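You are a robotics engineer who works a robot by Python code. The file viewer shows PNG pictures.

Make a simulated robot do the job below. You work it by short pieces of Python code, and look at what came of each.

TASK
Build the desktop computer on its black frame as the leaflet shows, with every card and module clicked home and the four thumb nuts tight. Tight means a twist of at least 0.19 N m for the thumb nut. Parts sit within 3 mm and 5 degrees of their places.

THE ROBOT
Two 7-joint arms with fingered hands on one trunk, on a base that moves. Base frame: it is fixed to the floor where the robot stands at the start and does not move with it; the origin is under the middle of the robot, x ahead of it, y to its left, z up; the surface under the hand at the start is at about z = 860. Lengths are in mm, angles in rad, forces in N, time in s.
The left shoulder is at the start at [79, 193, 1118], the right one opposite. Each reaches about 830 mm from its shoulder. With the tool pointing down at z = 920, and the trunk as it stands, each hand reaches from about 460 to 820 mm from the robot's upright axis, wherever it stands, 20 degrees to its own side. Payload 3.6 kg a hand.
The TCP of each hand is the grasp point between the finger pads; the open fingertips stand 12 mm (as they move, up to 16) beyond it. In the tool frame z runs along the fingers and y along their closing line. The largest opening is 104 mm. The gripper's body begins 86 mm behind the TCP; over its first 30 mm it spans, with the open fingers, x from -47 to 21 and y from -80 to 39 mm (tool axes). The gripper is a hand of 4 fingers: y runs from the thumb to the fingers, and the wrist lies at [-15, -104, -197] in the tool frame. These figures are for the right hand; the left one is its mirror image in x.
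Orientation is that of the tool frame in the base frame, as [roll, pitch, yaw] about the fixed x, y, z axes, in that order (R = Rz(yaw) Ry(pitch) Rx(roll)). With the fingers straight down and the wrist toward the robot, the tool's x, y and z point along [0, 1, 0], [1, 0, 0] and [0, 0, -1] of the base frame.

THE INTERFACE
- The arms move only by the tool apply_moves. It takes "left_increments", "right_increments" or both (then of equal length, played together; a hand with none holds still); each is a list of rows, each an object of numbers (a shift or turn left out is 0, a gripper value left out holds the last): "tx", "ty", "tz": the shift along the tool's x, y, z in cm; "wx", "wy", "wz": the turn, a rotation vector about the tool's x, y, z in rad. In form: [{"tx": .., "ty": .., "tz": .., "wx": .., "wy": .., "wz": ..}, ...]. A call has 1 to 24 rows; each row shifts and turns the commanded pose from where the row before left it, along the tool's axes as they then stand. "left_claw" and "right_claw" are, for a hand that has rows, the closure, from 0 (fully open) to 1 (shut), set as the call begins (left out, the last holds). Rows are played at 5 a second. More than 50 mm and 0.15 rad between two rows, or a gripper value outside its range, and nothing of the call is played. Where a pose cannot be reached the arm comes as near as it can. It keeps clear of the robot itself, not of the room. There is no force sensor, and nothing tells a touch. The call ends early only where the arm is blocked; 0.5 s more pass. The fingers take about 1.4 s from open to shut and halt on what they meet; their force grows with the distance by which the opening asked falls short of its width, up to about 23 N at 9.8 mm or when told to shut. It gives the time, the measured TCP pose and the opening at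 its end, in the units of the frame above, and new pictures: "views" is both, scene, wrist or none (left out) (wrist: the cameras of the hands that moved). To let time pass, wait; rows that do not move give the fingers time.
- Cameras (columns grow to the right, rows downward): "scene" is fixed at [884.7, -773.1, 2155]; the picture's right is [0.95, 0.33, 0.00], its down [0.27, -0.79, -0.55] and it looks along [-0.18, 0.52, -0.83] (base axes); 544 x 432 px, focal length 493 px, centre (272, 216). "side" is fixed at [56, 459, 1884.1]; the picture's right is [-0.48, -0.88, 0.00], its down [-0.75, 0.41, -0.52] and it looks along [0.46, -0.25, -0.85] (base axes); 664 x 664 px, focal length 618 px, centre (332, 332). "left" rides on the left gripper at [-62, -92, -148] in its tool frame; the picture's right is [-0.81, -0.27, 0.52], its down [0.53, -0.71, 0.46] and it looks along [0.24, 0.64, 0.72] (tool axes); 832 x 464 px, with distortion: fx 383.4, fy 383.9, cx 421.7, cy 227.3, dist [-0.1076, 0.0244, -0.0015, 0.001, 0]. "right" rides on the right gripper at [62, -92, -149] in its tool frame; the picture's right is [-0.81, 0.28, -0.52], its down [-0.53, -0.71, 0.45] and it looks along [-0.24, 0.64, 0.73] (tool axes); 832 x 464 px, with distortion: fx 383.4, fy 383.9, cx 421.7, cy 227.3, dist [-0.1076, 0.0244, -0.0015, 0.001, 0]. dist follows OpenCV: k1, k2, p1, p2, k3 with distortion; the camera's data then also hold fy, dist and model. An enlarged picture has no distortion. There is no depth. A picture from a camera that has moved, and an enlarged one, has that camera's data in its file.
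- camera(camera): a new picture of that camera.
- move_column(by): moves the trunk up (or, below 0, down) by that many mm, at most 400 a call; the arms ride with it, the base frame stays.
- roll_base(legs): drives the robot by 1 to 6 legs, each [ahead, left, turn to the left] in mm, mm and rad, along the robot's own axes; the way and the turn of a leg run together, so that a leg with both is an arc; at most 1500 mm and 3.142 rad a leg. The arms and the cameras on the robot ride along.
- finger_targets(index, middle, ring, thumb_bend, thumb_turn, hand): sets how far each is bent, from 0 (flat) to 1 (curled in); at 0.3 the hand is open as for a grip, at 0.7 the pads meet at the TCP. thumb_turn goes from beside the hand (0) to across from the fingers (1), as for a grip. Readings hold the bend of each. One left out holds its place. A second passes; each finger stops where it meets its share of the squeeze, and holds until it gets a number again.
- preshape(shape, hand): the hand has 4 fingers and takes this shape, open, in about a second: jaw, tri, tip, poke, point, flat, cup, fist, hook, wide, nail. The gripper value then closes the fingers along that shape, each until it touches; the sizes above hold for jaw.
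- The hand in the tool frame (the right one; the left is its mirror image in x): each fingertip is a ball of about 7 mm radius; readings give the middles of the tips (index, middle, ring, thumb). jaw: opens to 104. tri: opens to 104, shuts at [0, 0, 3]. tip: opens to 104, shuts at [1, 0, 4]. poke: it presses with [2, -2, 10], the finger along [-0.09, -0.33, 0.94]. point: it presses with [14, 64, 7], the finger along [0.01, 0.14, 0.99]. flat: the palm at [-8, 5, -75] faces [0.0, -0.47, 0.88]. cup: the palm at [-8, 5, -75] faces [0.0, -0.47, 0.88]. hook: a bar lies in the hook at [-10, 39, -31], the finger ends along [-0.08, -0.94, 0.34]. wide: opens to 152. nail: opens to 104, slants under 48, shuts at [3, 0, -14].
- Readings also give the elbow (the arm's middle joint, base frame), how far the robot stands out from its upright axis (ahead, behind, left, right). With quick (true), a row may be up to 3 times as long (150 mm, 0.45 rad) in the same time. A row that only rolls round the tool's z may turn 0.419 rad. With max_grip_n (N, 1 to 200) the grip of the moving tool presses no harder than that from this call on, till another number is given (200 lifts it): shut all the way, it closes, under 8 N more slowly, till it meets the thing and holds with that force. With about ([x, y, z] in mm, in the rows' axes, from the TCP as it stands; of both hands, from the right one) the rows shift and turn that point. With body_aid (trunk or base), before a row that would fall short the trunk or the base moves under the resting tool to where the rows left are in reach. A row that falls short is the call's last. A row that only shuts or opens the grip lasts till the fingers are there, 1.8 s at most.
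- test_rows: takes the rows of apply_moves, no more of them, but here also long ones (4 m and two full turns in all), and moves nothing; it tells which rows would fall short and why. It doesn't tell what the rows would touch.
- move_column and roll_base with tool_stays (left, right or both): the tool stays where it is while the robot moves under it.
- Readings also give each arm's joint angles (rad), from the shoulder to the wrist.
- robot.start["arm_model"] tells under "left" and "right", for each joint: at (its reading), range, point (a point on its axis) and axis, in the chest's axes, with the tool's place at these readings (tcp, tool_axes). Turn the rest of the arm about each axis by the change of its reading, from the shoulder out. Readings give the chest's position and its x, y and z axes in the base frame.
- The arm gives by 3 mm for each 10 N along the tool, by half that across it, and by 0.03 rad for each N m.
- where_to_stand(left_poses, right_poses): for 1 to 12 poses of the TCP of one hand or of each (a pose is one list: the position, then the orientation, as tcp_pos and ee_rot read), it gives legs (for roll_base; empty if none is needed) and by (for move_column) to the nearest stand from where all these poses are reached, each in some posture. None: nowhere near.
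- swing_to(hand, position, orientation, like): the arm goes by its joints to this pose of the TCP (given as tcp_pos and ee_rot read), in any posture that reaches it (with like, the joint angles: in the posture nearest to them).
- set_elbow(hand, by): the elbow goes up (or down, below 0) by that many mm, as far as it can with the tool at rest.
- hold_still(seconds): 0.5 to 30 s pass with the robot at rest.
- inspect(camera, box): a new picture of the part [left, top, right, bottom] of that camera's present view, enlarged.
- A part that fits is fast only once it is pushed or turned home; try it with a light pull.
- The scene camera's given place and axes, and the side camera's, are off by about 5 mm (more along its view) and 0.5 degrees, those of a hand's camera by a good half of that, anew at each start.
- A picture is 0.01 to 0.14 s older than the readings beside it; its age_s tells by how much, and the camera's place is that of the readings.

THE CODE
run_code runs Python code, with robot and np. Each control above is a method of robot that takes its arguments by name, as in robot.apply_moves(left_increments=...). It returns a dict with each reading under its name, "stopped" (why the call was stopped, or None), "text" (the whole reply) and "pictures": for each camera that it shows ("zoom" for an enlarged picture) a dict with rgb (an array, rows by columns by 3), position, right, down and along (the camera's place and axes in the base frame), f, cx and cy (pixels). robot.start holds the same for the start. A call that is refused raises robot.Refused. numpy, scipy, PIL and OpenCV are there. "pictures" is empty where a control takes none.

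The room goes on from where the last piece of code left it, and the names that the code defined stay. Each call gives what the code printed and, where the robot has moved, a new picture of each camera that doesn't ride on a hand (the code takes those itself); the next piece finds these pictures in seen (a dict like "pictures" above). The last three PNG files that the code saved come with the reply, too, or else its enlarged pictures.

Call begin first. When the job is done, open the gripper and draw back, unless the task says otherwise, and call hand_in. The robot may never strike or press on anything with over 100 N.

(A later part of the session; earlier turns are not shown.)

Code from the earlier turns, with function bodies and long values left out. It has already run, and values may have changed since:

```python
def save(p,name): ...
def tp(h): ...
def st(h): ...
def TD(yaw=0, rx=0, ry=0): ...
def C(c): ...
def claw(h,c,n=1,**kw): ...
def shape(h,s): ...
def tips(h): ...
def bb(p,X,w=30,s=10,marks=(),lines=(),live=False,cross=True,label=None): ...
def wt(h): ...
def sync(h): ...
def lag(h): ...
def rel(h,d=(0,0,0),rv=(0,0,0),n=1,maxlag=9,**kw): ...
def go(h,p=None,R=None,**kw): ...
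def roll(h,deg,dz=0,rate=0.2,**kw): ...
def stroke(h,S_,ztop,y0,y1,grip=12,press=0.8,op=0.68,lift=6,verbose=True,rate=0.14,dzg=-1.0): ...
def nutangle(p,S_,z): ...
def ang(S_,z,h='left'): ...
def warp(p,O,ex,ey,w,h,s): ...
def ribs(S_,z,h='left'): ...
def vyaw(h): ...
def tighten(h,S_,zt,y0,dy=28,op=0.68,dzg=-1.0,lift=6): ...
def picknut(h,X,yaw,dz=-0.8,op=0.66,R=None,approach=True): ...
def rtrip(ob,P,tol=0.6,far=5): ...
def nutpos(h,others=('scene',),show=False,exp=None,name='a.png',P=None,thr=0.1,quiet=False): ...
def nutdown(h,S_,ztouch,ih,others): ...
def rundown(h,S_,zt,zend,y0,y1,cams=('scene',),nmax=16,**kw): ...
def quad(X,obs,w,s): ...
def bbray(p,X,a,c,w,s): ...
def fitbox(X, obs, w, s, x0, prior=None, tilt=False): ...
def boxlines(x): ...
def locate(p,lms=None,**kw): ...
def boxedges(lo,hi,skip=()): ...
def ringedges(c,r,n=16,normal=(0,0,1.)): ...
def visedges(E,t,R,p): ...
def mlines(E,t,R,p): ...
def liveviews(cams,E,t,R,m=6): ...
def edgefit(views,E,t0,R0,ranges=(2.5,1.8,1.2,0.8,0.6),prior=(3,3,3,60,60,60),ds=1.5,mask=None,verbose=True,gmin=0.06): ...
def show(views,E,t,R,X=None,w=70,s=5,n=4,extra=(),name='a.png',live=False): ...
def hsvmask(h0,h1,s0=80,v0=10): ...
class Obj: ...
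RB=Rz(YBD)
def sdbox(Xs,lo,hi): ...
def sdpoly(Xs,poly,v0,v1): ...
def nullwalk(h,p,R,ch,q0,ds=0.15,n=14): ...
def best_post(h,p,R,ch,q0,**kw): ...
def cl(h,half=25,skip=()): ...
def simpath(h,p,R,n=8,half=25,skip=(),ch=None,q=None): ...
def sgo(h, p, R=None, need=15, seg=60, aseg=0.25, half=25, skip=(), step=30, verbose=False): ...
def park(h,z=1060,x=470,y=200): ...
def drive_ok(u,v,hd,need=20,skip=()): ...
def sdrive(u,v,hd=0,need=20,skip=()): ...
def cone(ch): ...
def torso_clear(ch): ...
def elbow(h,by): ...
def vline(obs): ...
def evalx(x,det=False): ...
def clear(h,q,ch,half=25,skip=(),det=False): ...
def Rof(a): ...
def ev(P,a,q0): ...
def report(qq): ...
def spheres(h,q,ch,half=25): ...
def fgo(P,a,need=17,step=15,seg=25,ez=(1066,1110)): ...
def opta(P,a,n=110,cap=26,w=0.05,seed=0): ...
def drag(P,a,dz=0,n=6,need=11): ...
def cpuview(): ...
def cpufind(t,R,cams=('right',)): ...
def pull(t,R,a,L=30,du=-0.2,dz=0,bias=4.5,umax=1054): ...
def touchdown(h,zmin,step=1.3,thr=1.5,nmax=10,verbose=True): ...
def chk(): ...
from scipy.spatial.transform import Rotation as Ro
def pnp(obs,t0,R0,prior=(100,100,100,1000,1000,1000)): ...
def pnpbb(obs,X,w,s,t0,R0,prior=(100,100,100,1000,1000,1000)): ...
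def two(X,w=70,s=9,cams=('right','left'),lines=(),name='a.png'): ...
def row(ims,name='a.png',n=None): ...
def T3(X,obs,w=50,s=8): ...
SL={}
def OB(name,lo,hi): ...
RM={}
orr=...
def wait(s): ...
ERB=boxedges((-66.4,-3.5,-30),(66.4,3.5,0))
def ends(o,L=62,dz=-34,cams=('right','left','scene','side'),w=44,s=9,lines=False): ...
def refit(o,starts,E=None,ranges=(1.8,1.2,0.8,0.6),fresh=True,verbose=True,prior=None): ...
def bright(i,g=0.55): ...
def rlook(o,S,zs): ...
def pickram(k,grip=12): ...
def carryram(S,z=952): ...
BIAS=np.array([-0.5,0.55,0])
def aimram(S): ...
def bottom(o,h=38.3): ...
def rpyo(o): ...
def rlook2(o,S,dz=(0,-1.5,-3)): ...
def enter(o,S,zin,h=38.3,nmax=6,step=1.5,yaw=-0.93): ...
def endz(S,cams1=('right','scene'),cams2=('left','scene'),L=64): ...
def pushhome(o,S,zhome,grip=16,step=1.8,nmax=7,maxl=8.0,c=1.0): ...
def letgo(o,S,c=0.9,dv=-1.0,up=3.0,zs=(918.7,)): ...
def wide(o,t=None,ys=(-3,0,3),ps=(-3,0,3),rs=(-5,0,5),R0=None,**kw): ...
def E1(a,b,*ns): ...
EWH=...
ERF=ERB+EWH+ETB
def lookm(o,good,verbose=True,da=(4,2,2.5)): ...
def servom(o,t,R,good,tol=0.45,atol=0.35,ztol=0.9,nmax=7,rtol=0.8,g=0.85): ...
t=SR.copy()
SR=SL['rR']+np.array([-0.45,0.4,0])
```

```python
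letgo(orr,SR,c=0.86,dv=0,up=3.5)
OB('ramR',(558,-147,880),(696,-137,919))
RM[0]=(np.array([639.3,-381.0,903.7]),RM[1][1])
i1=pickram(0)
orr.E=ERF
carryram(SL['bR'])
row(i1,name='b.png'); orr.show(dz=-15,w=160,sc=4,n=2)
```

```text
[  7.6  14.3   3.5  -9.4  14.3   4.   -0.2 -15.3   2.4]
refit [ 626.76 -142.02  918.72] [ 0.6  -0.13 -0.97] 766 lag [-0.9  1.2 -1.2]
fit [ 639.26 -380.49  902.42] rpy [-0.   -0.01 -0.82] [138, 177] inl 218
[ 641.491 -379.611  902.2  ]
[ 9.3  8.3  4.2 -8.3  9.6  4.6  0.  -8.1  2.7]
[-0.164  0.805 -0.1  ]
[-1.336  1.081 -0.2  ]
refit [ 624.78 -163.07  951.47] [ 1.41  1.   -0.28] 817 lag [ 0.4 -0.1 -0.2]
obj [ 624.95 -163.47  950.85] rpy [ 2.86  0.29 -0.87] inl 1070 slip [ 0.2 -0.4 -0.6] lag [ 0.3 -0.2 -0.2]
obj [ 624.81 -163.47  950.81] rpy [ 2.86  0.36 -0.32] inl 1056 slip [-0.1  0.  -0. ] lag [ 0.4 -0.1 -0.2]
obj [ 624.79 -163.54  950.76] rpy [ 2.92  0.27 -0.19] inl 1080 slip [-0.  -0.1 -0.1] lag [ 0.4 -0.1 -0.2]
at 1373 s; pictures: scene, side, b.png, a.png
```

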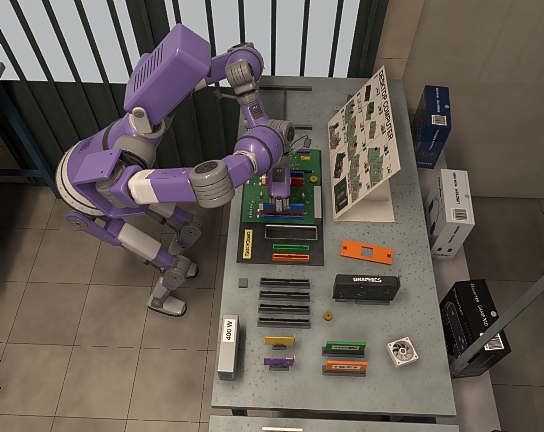

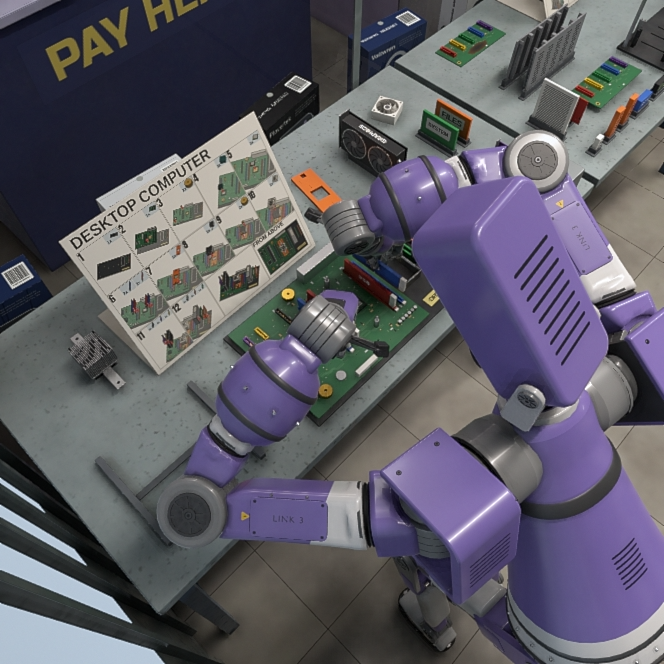

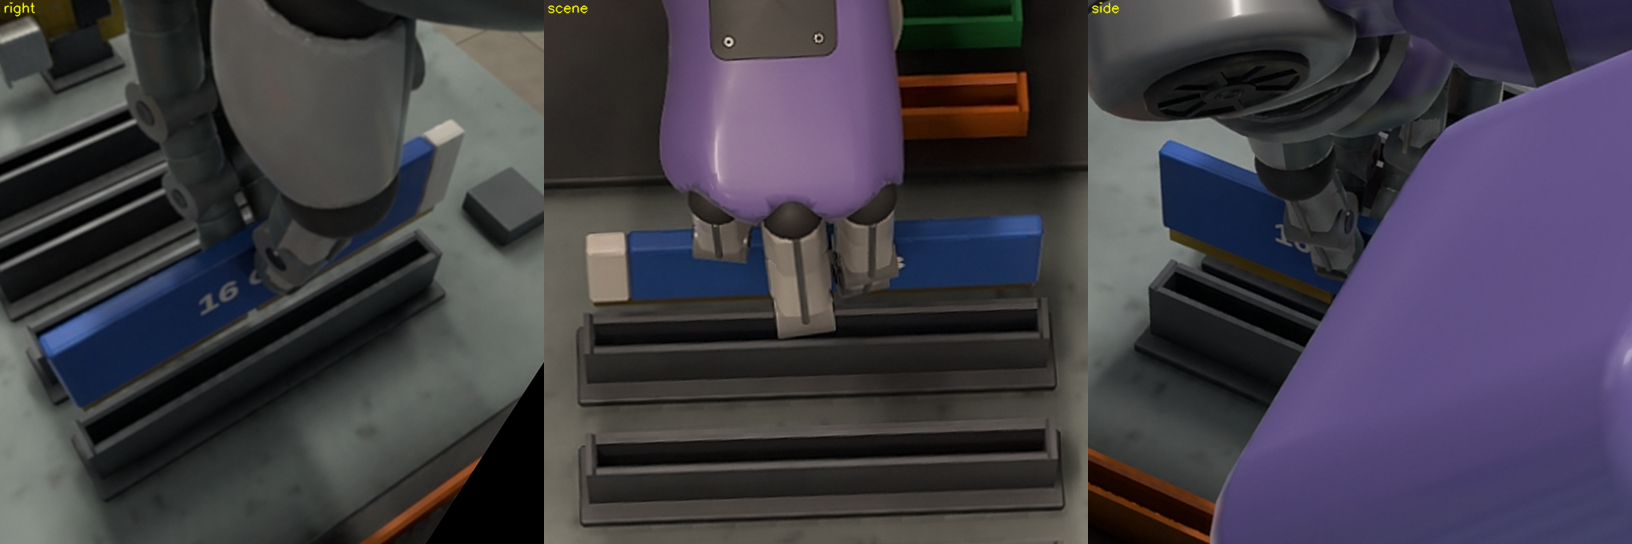

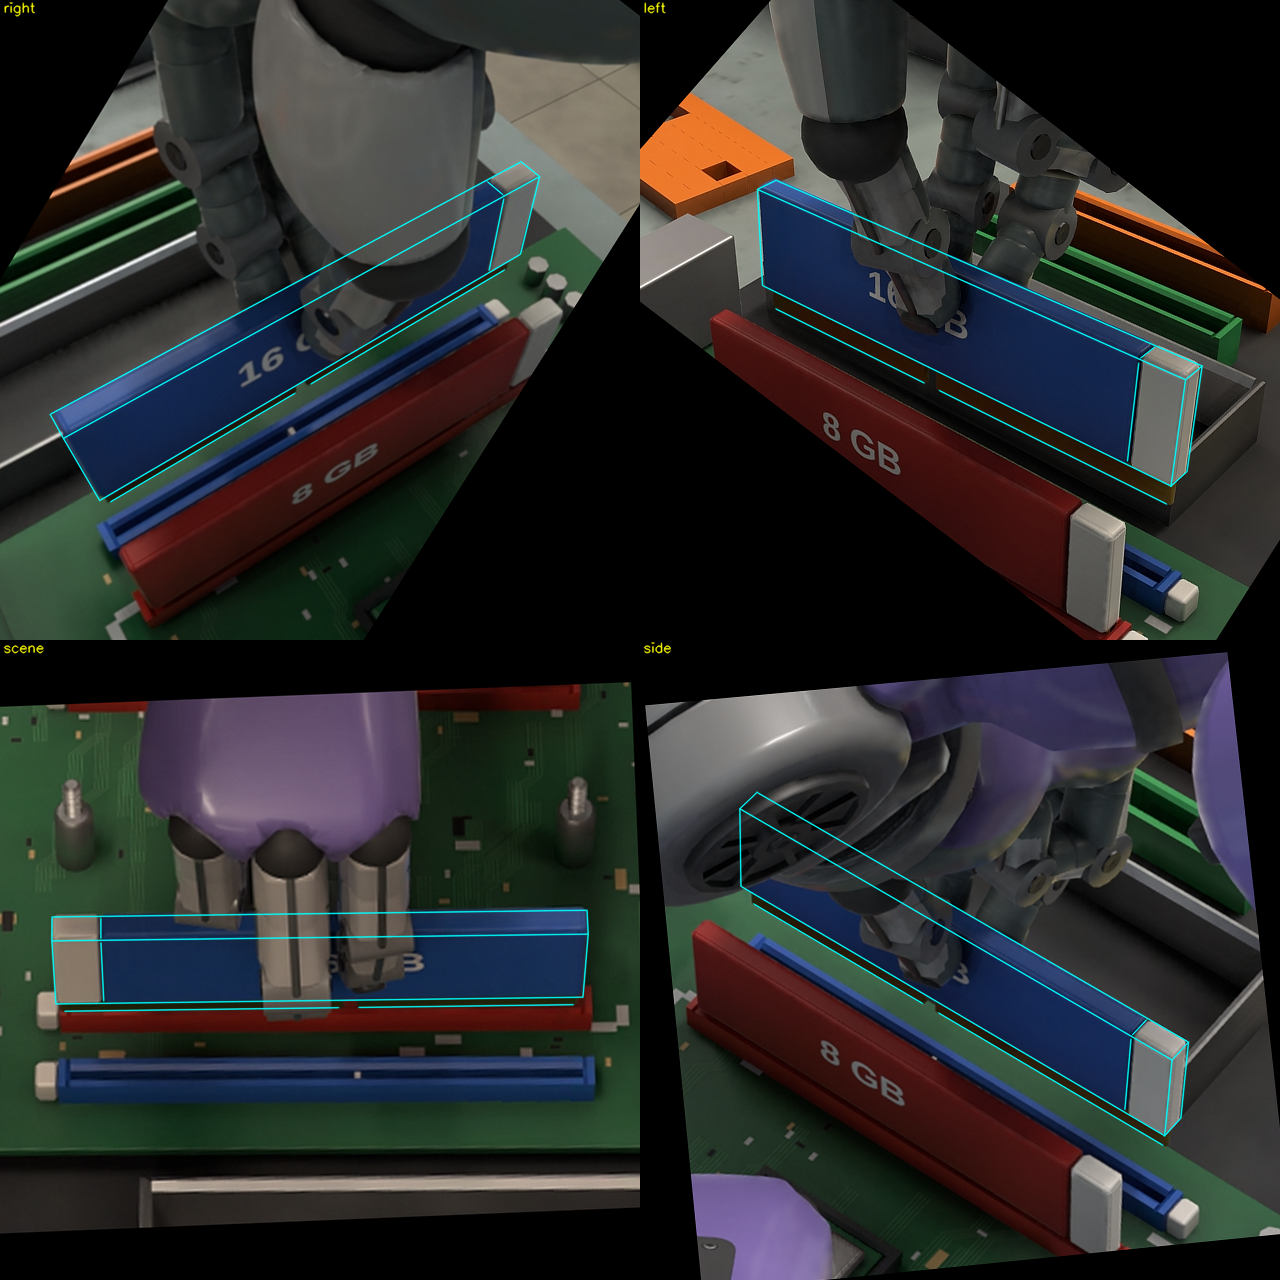

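```python
SR=SL['bR']+np.array([-0.4,0.45,0])
t=SR.copy(); t[2]=938; servom(orr,t,RB,850,tol=1,atol=0.8,nmax=2)
t[2]=927.8; ok=servom(orr,t,RB,800); print(ok); st('right')
if ok:
    orr.E=ERB+EWH
    enter(orr,SR,923.8)
    endz(SL['bR'])
else: ends(orr,lines=True)
```

```text
m [ 626.74 -162.43  936.96] [-0.17  0.2  -0.81] 1016 lag [-0.1  2.  -0.8]
m [ 626.58 -163.58  938.13] [ 0.87 -0.29 -0.85] 1042 lag [-0.1  1.4 -1. ]
m [ 626.97 -164.21  927.07] [-0.68  0.48  0.49] 813 lag [-0.2  1.6  1.2]
m [ 627.28 -163.72  927.55] [-0.15 -0.07 -0.84] 836 lag [-0.   1.6  1.1]
m [ 627.35 -163.46  927.76] [-0.42 -0.31 -0.6 ] 863 lag [ 3.   2.1 -0.1]
m [ 626.22 -163.69  928.43] [ 0.31  0.3  -1.04] 843 lag [1.4 3.5 0.7]
True
right uvz [ 627.9 -161.8  931.5] rpy [  0.3  -2.7 -93.6] w 2.2 q [ 2.58  0.16 -1.99  1.56  1.72 -1.89  2.7 ] elb [ 462. -279. 1201.]
   e [ 0.57 -0.37] yaw err 0.11 ends [928.8 928.1]
refit [ 626.12 -164.58  926.94] [ 3.71  0.52 -1.3 ] 712 lag [ 0.2 -1.7 -0.3]
   e [ 0.76 -1.76] yaw err 0.37 ends [927.5 926.3]
refit [ 626.27 -164.47  925.61] [ 3.65 -0.03 -0.8 ] 685 lag [-1.5 -0.7 -0.7]
   e [ 0.28 -1.82] yaw err -0.13 ends [925.6 925.6]
refit [ 627.05 -164.51  925.91] [ 3.09 -0.62 -1.22] 645 lag [-1.6  0.1  0.4]
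   e [-0.91 -1.4 ] yaw err 0.29 ends [925.2 926.6]
refit [ 625.66 -165.28  925.2 ] [ 5.43 -0.35 -1.51] 720 lag [-1.2  0.3  0.3]
   e [ 0.61 -2.2 ] yaw err 0.58 ends [924.8 925.6]
refit [ 626.17 -164.95  925.18] [ 0.39 -0.38 -0.5 ] 682 lag [-1.3 -1.5  2.2]
   e [0.17 0.83] yaw err -0.43 ends [924.7 925.6]
refit [ 626.03 -165.24  924.89] [ 1.46 -0.77 -0.6 ] 764 lag [-1.2 -0.8  2.6]
at 1380 s; pictures: scene, side, a.png
```

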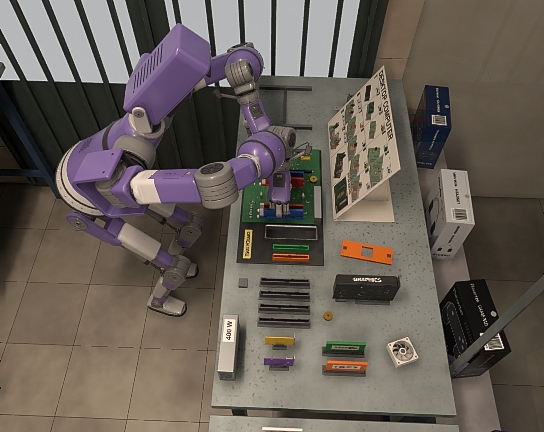

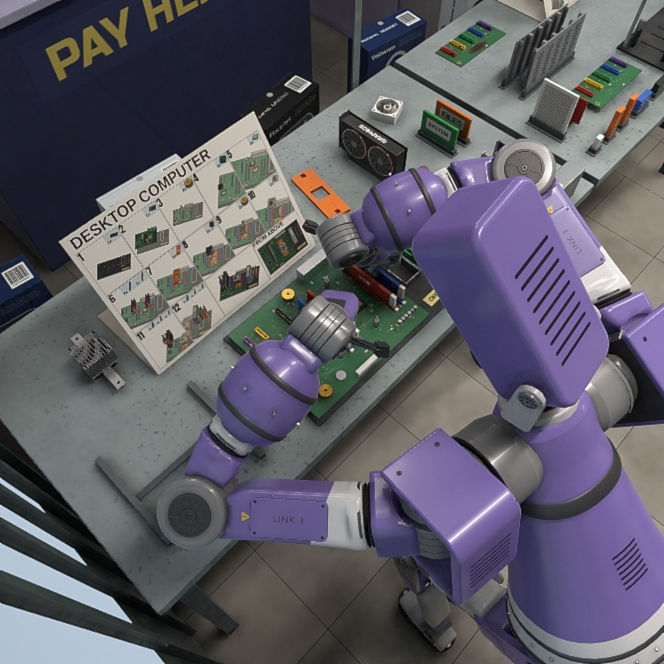

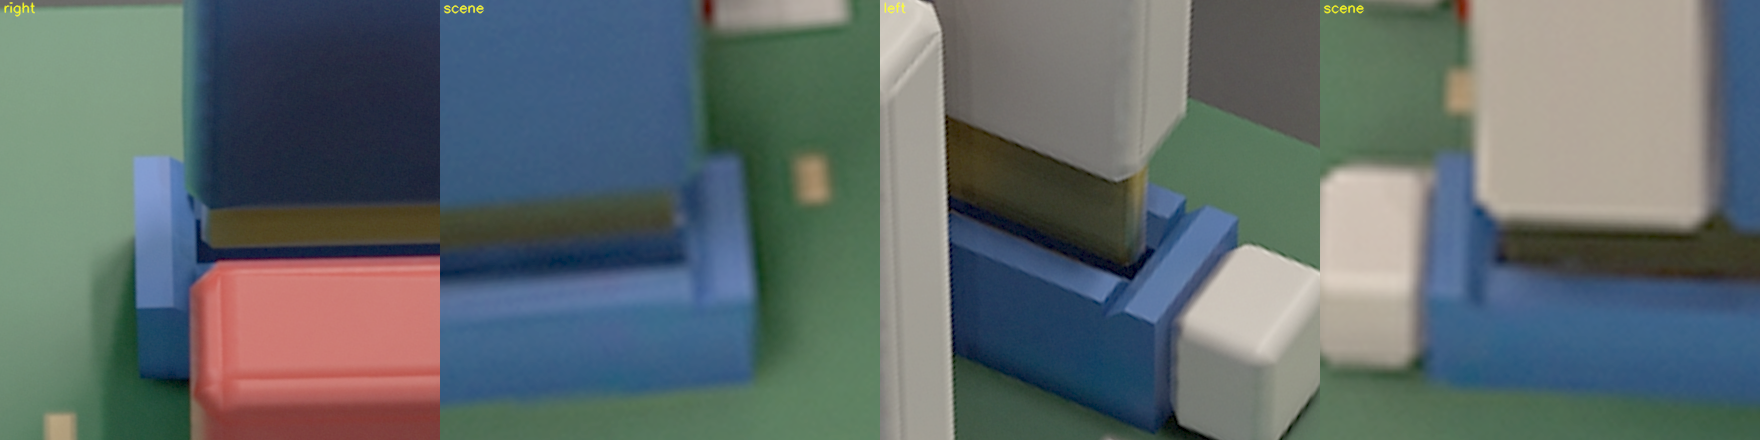

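```python
rel('right',(0.3,1.0,0.3),rv=np.radians([0,0.6,-0.7]),n=2); rlook2(orr,SR)
print(tp('right')[0][2]-orr.t[2])
endz(SL['bR'])
```

```text
refit [ 626.11 -165.19  924.54] [ 1.5  -0.64 -0.57] 767 lag [-1.4 -1.7  1.8]
0.061000166864687344
at 1381 s; pictures: scene, side, a.png
```

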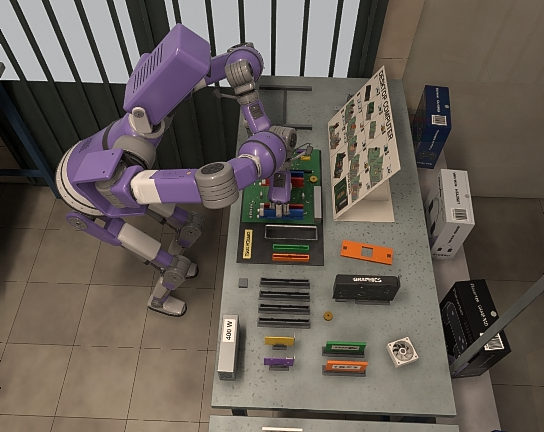

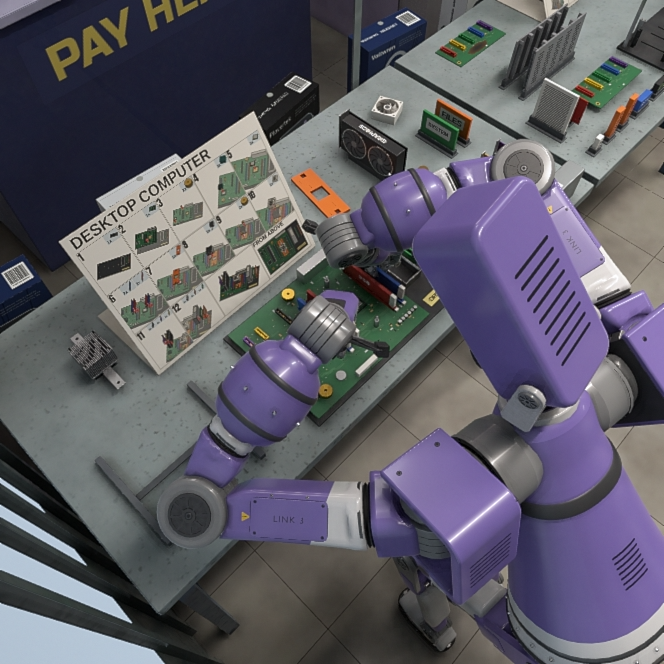

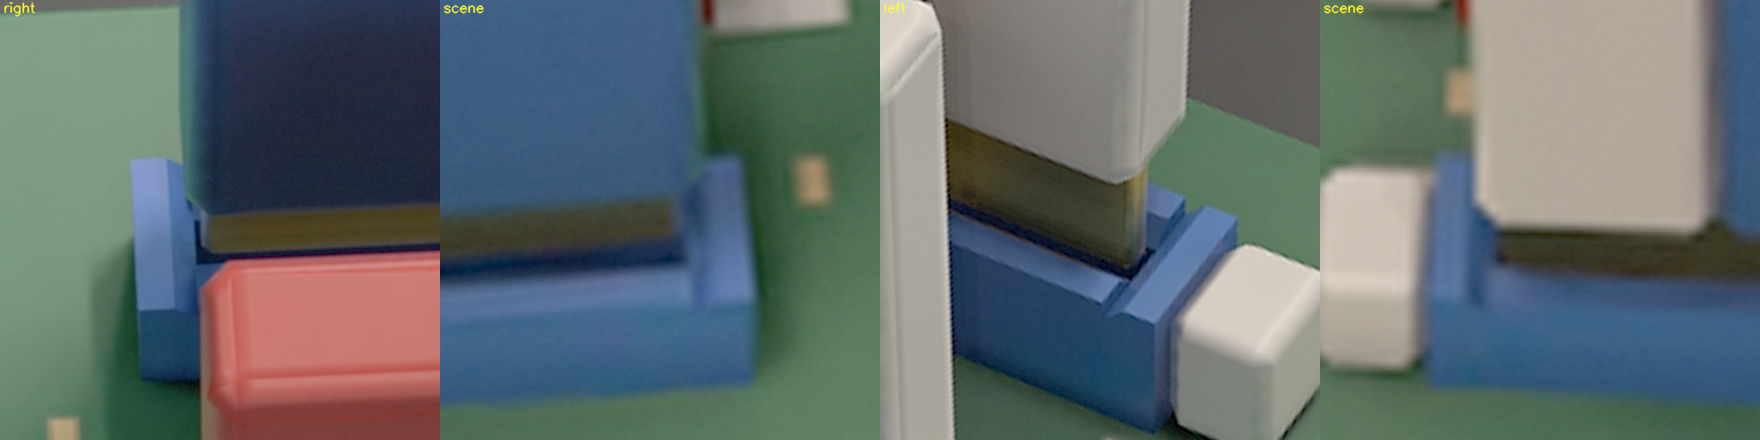

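```python
rel('right',(0.3,1.5,-1.0),rv=np.radians([0,0.4,-0.7]),n=2); rlook2(orr,SR)
rel('right',(0,0.5*(SR[1]-orr.t[1]),-1.2),n=2); rlook2(orr,SR)
print(tp('right')[0][2]-orr.t[2])
endz(SL['bR'])
```

```text
refit [ 626.18 -164.33  924.33] [ 0.18 -0.51 -0.58] 734 lag [-0.6 -2.7  1.3]
refit [ 626.27 -163.54  923.94] [-0.98 -0.31 -0.62] 723 lag [-2.1 -0.7  2.9]
-0.44158960012896387
at 1382 s; pictures: scene, side, a.png
```

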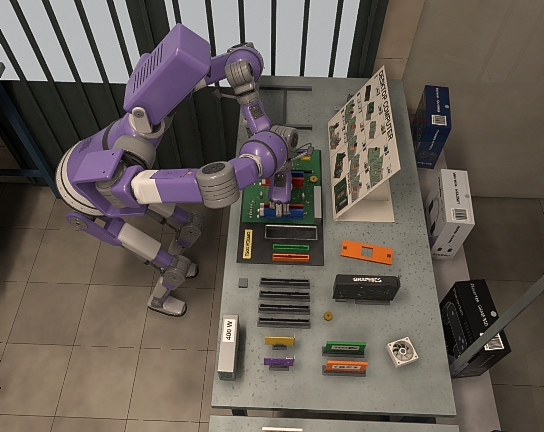

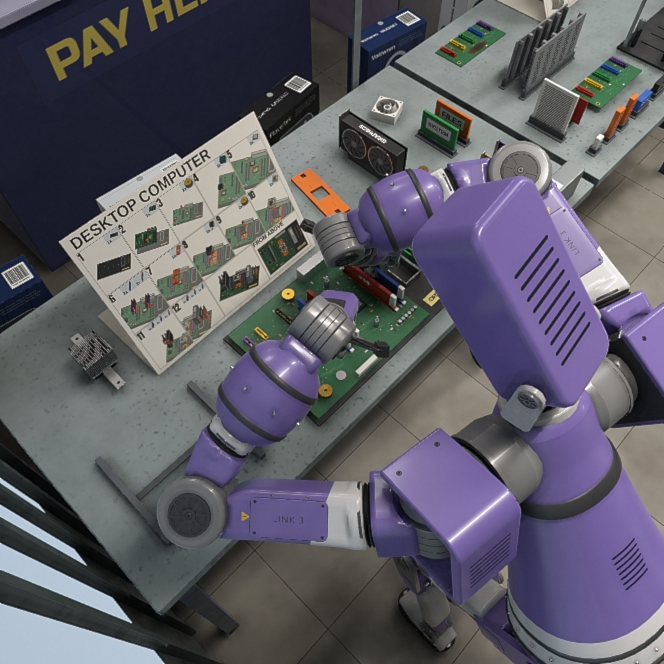

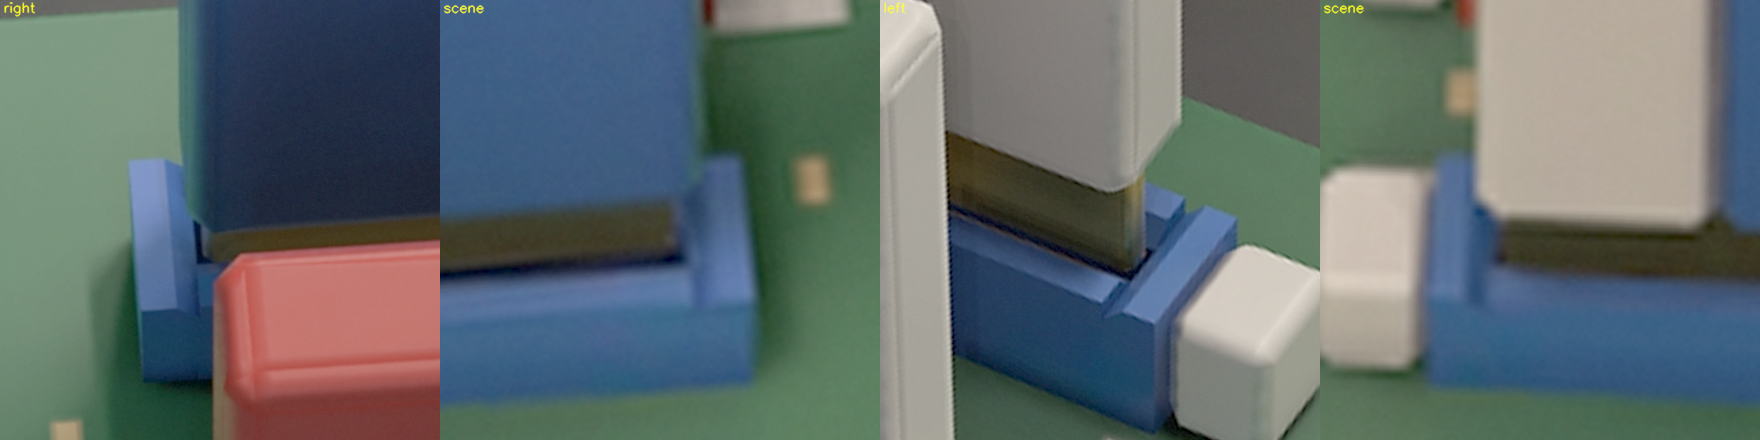

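```python
rel('right',(0.3,-0.3,0),rv=np.radians([0,0,-1.5]),n=2); rlook2(orr,SR)
pushhome(orr,SR,918.7,nmax=6,maxl=7.0,step=1.6)
endz(SL['bR'])
```

```text
refit [ 626.45 -164.15  923.75] [-0.25 -0.24 -0.54] 701 lag [-2.2 -0.9  2.5]
refit [ 626.55 -164.42  923.59] [ 0.13 -0.12 -0.55] 691 lag [-0.7 -2.   3.3]
    tcp-top -1.3
refit [ 626.64 -163.57  923.05] [-0.77  0.33 -0.7 ] 677 lag [-0.1 -1.5  4.8]
    tcp-top -0.8
refit [ 626.76 -163.84  922.77] [-0.35  0.57 -0.75] 659 lag [-0.2 -1.2  5.1]
    tcp-top -1.9
refit [ 627.25 -164.01  922.08] [-0.44  1.06 -0.64] 654 lag [-0.5 -0.7  7.1]
    tcp-top -0.8
at 1386 s; pictures: scene, side, a.png
```

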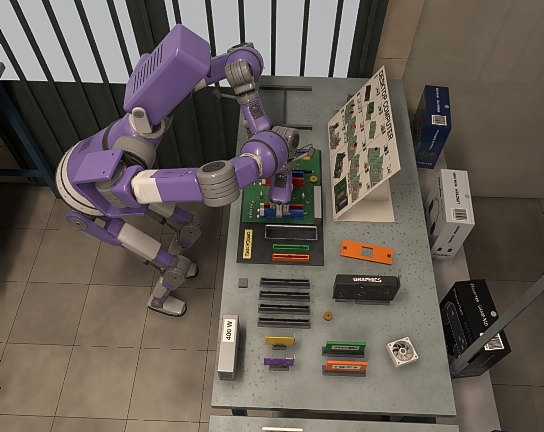

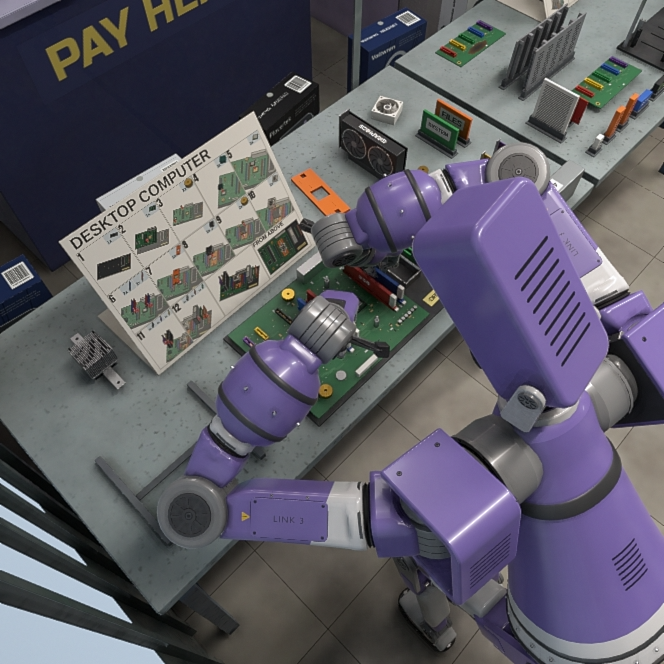

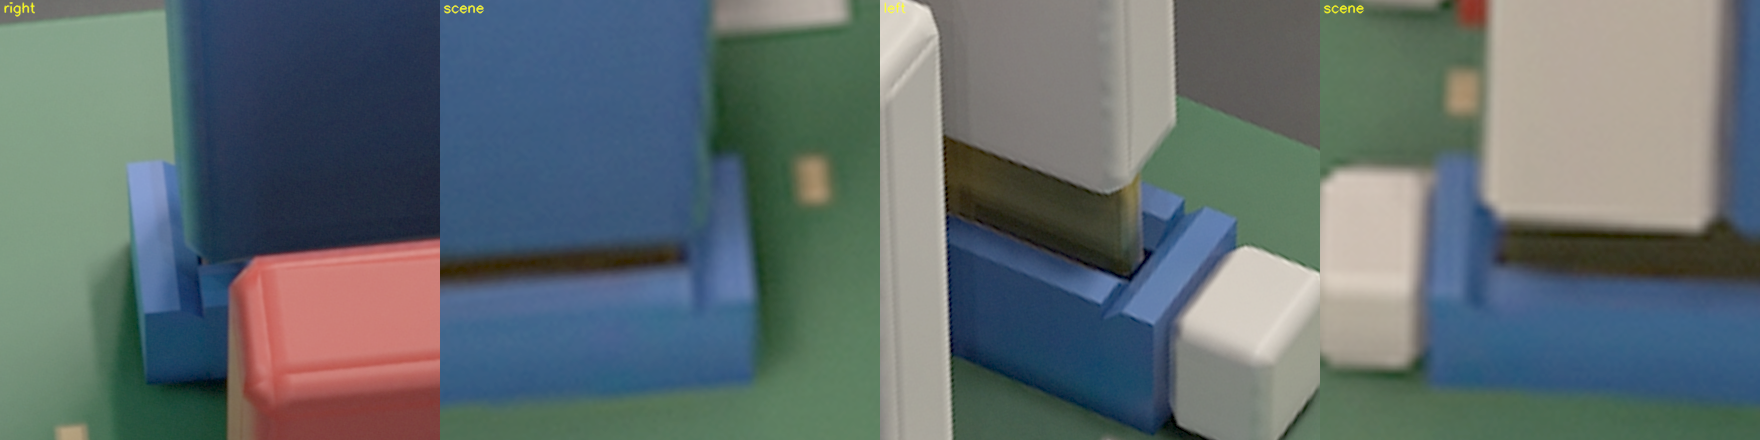

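```python
rel('right',(-0.8,0.5,0),rv=np.radians([0,-1.5,-0.7]),n=2,maxlag=12); rlook2(orr,SR)
if orr.t[2]>919.3: pushhome(orr,SR,918.7,grip=None,nmax=2,maxl=9.0,step=1.2)
endz(SL['bR'])
```

```text
refit [ 627.28 -163.54  921.97] [-0.98  0.96 -0.68] 708 lag [ 1.8 -1.3  6.6]
refit [ 627.09 -163.3   922.12] [-1.33  0.9  -0.82] 689 lag [ 1.8 -1.2  7.6]
    tcp-top -1.5
refit [ 626.74 -164.06  920.02] [-0.44  0.53 -1.04] 720 lag [ 0.8 -2.6  6.4]
    tcp-top -1.8
at 1388 s; pictures: scene, side, a.png
```

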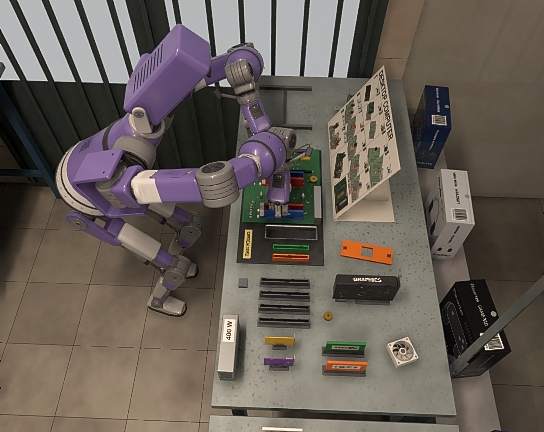

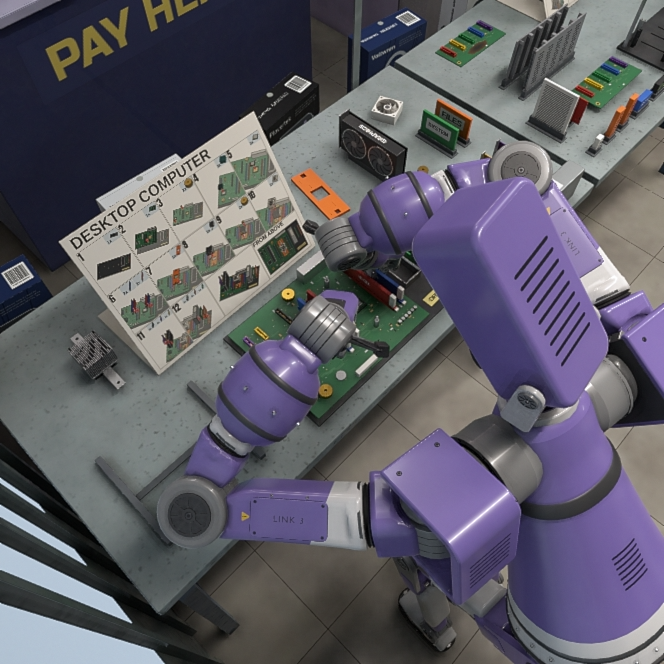

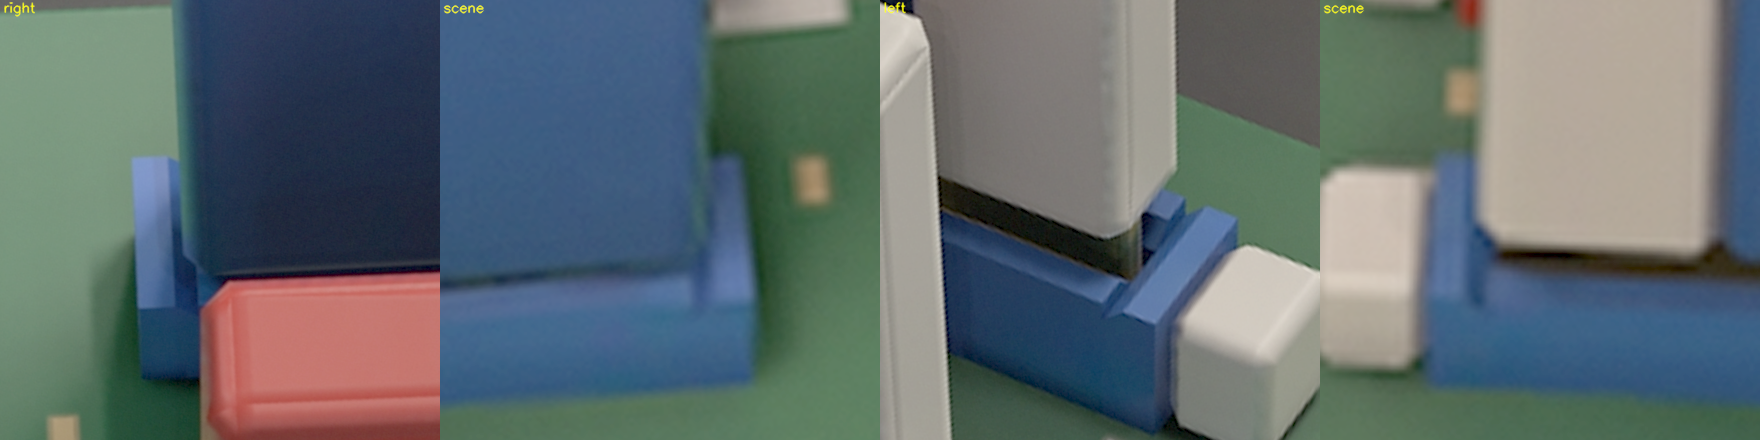

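```python
pushhome(orr,SR,918.7,grip=None,nmax=2,maxl=9.0,step=1.3)
letgo(orr,SR,c=0.9,dv=-1.0,up=5,zs=(918.7,920))
OB('ramR',(558,-169,880),(696,-137,919))
endz(SL['bR'])
```

```text
refit [ 626.32 -164.25  918.69] [ 0.4  -0.15 -1.08] 678 lag [-0.5 -2.4  6.7]
    tcp-top -1.5
[  6.5  10.7   5.2  -7.9  11.5   2.7  -0.9 -12.2   1.7]
refit [ 626.38 -164.55  919.06] [ 1.92  0.   -0.98] 779 lag [-1.9 -1.5 -2.2]
at 1393 s; pictures: scene, side, a.png
```

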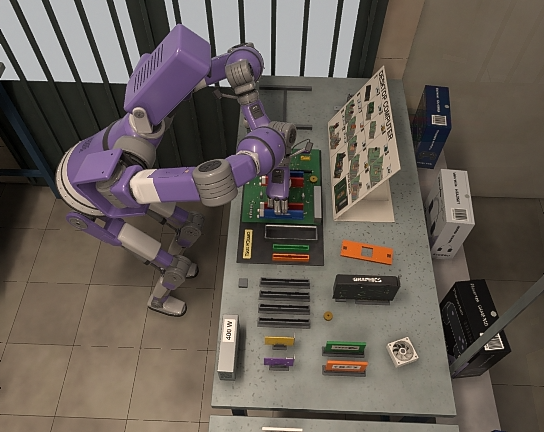

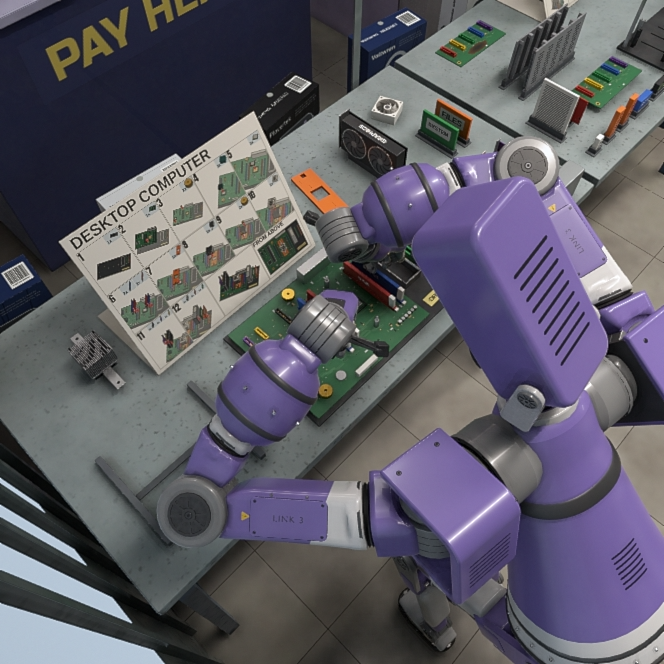

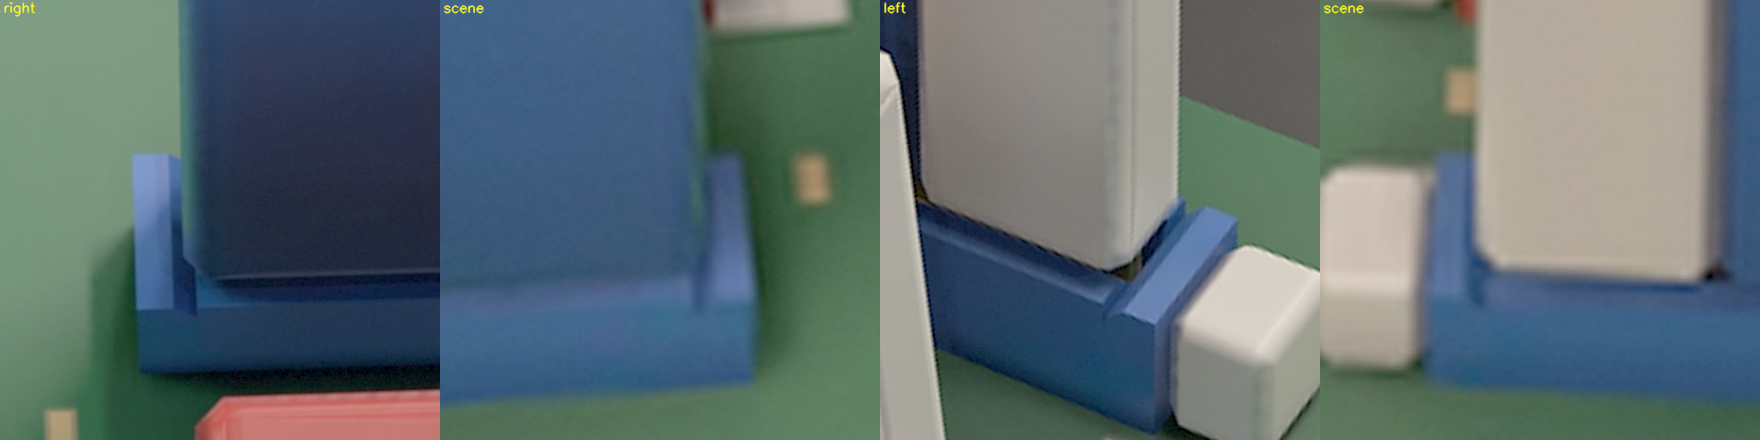

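```python
sgo('right',np.array([624.5,-166,965.]),TD(-91),need=5)
shape('right','poke'); print(tips('right'))
claw('right',0.0,max_grip_n=200) if False else None
go('right',np.array([624.5,-166.2,936.]),TD(-91),step=10,fix=1); print(wt('right'))
row([bright(i,0.7) for i in two(np.array([626.4,-164,925.]),w=80,s=6.5,cams=('right','left','scene'))])
```

```text
[[  1.3   2.3   2. ]
 [ -9.7  -4.5 -40.9]
 [-25.3  -7.  -51.5]
 [ 13.9   2.  -36.9]]
[[ 626.1 -167.1  931.6]
 [ 615.5 -162.4  982. ]
 [ 599.3 -158.4  990. ]
 [ 630.7 -164.4  976.6]]
at 1398 s; pictures: scene, side, a.png
```

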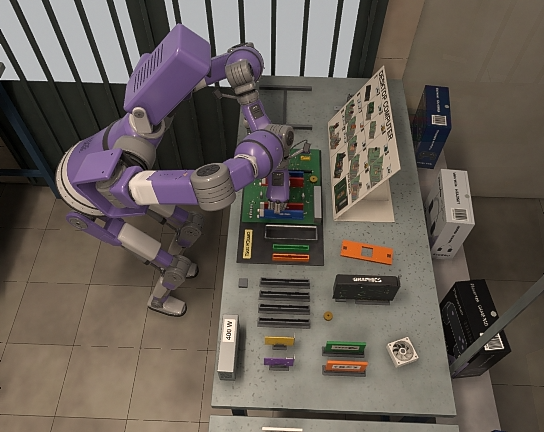

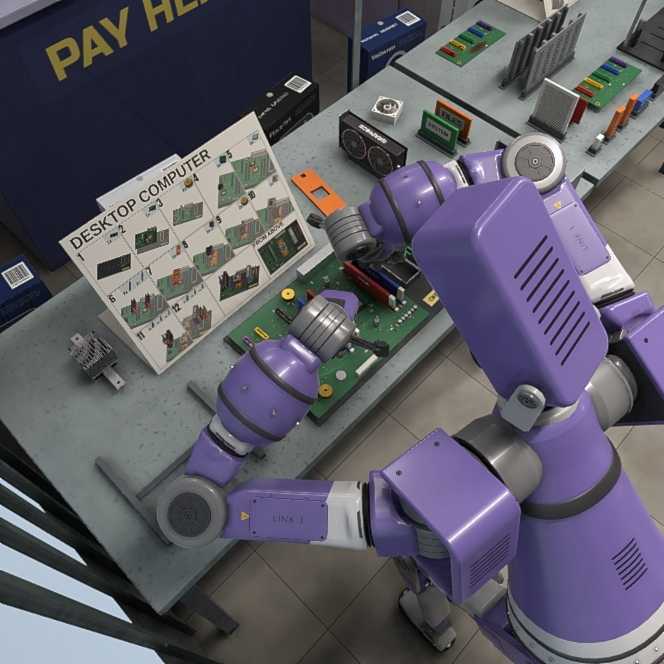

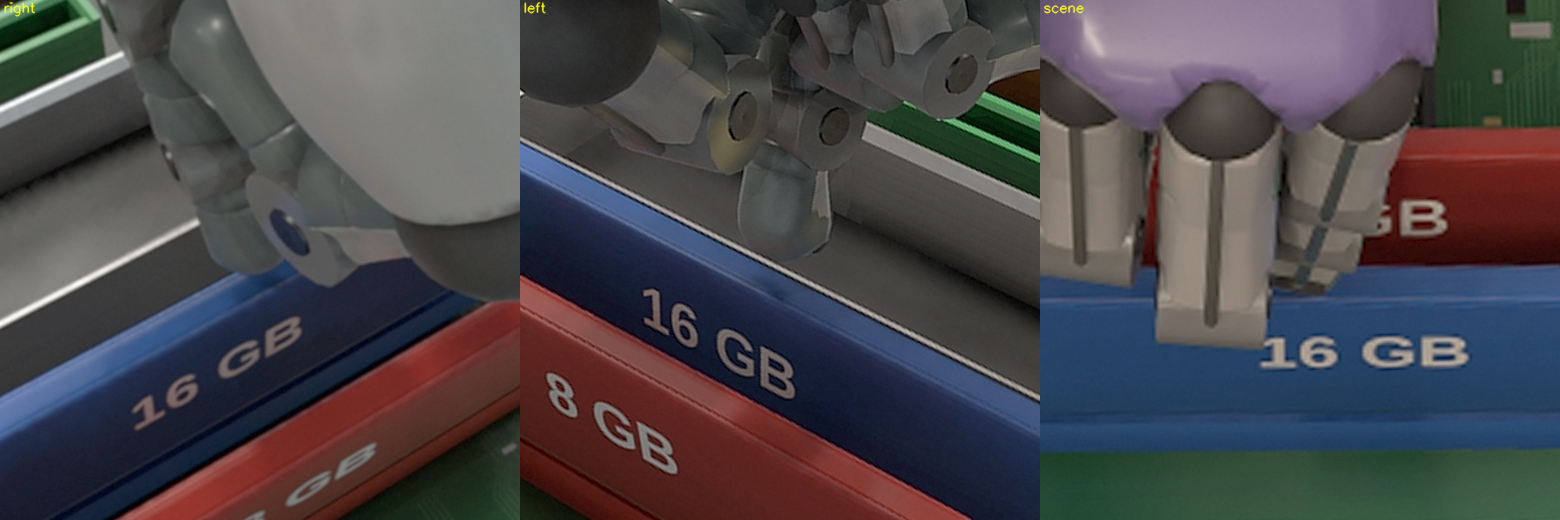

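```python
rel('right',(0,1.8,-4),n=2); sync('right')
for i in range(6):
    rel('right',(0,0,-2.3),n=2,maxlag=13); l=lag('right'); print(np.round(tp('right')[0],1),np.round(l,1),tips('right')[0])
    if l[2]>9: break
rlook(orr,SR,(918.7,917.5))
ims=[bright(i,0.7) for i in two(np.array([626.4,-164,925.]),w=80,s=6.5,cams=('right','left','scene'))]
rel('right',(0,0,16),n=4,maxlag=14); rel('right',(0,0,25),n=2)
rlook(orr,SR,(918.7,917.5)); row(ims)
```

```text
[ 626.  -165.5  930.4] [ 2.2 -0.5 -0.5] [ 3.5 -1.1  2.3]
[ 624.8 -162.6  931.6] [1.  2.4 3. ] [1.8 0.5 3.1]
[ 624.7 -162.7  931.7] [0.9 2.3 5.4] [1.8 0.5 3.1]
[ 625.3 -163.8  930.6] [1.5 1.2 6.6] [ 3.2 -3.3  2. ]
[ 625.8 -163.6  931. ] [2.  1.4 9.3] [1.8 0.2 3.3]
refit [ 626.08 -164.59  919.31] [ 2.34 -0.07 -1.12] 746 lag [2.  1.4 9.3]
refit [ 625.75 -162.43  918.69] [-4.27 -0.09 -0.89] 681 lag [ 1.   1.9 -0.1]
at 1406 s; pictures: scene, side, a.png
```

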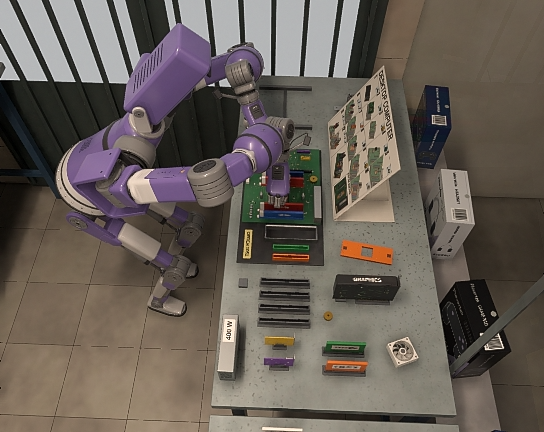

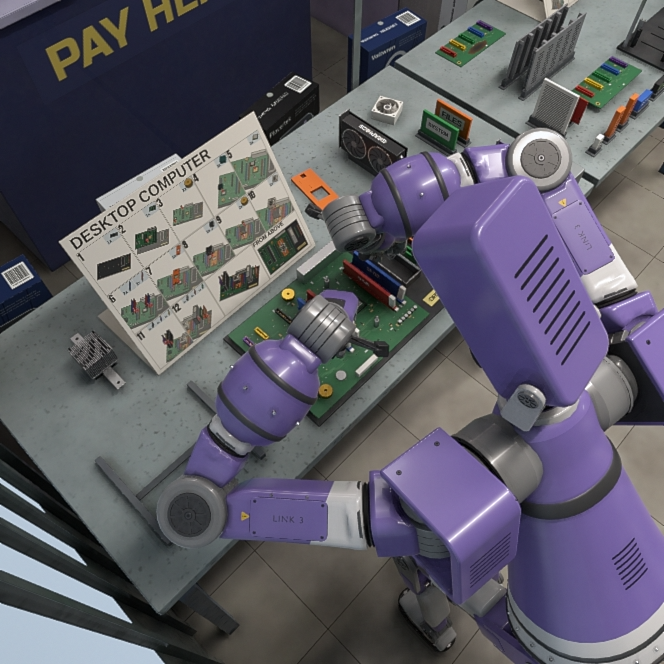

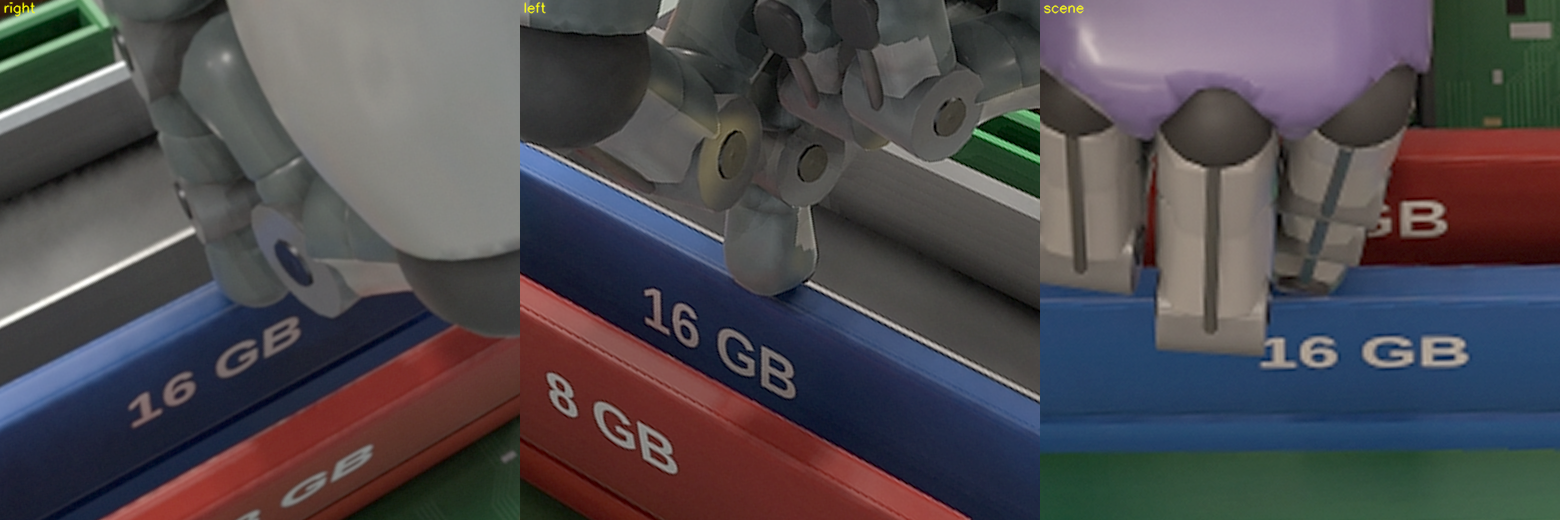

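```python
sgo('right',np.array([640,-200,1020.]),TD(-91),need=5)
shape('right','tri'); claw('right',0.7,max_grip_n=200)
pr=locate(C('right')); pl=locate(C('left')); psc=C('scene'); pside=C('side')
ims=[bb(p,np.array([882,-272,862.]),180,3,live=True,label=p['cam']) for p in (pr,psc,pside)]
for X in ((563,-90,897),(694,-91,897)):
    ims+=[bb(p,np.array(X,float),54,10,live=True,label=p['cam']) for p in (pl,psc,pr)]
row(ims,n=3); save(pl,'b.png'); save(pr,'c.png')
```

```text
at 1411 s; pictures: scene, side, a.png, b.png, c.png
```

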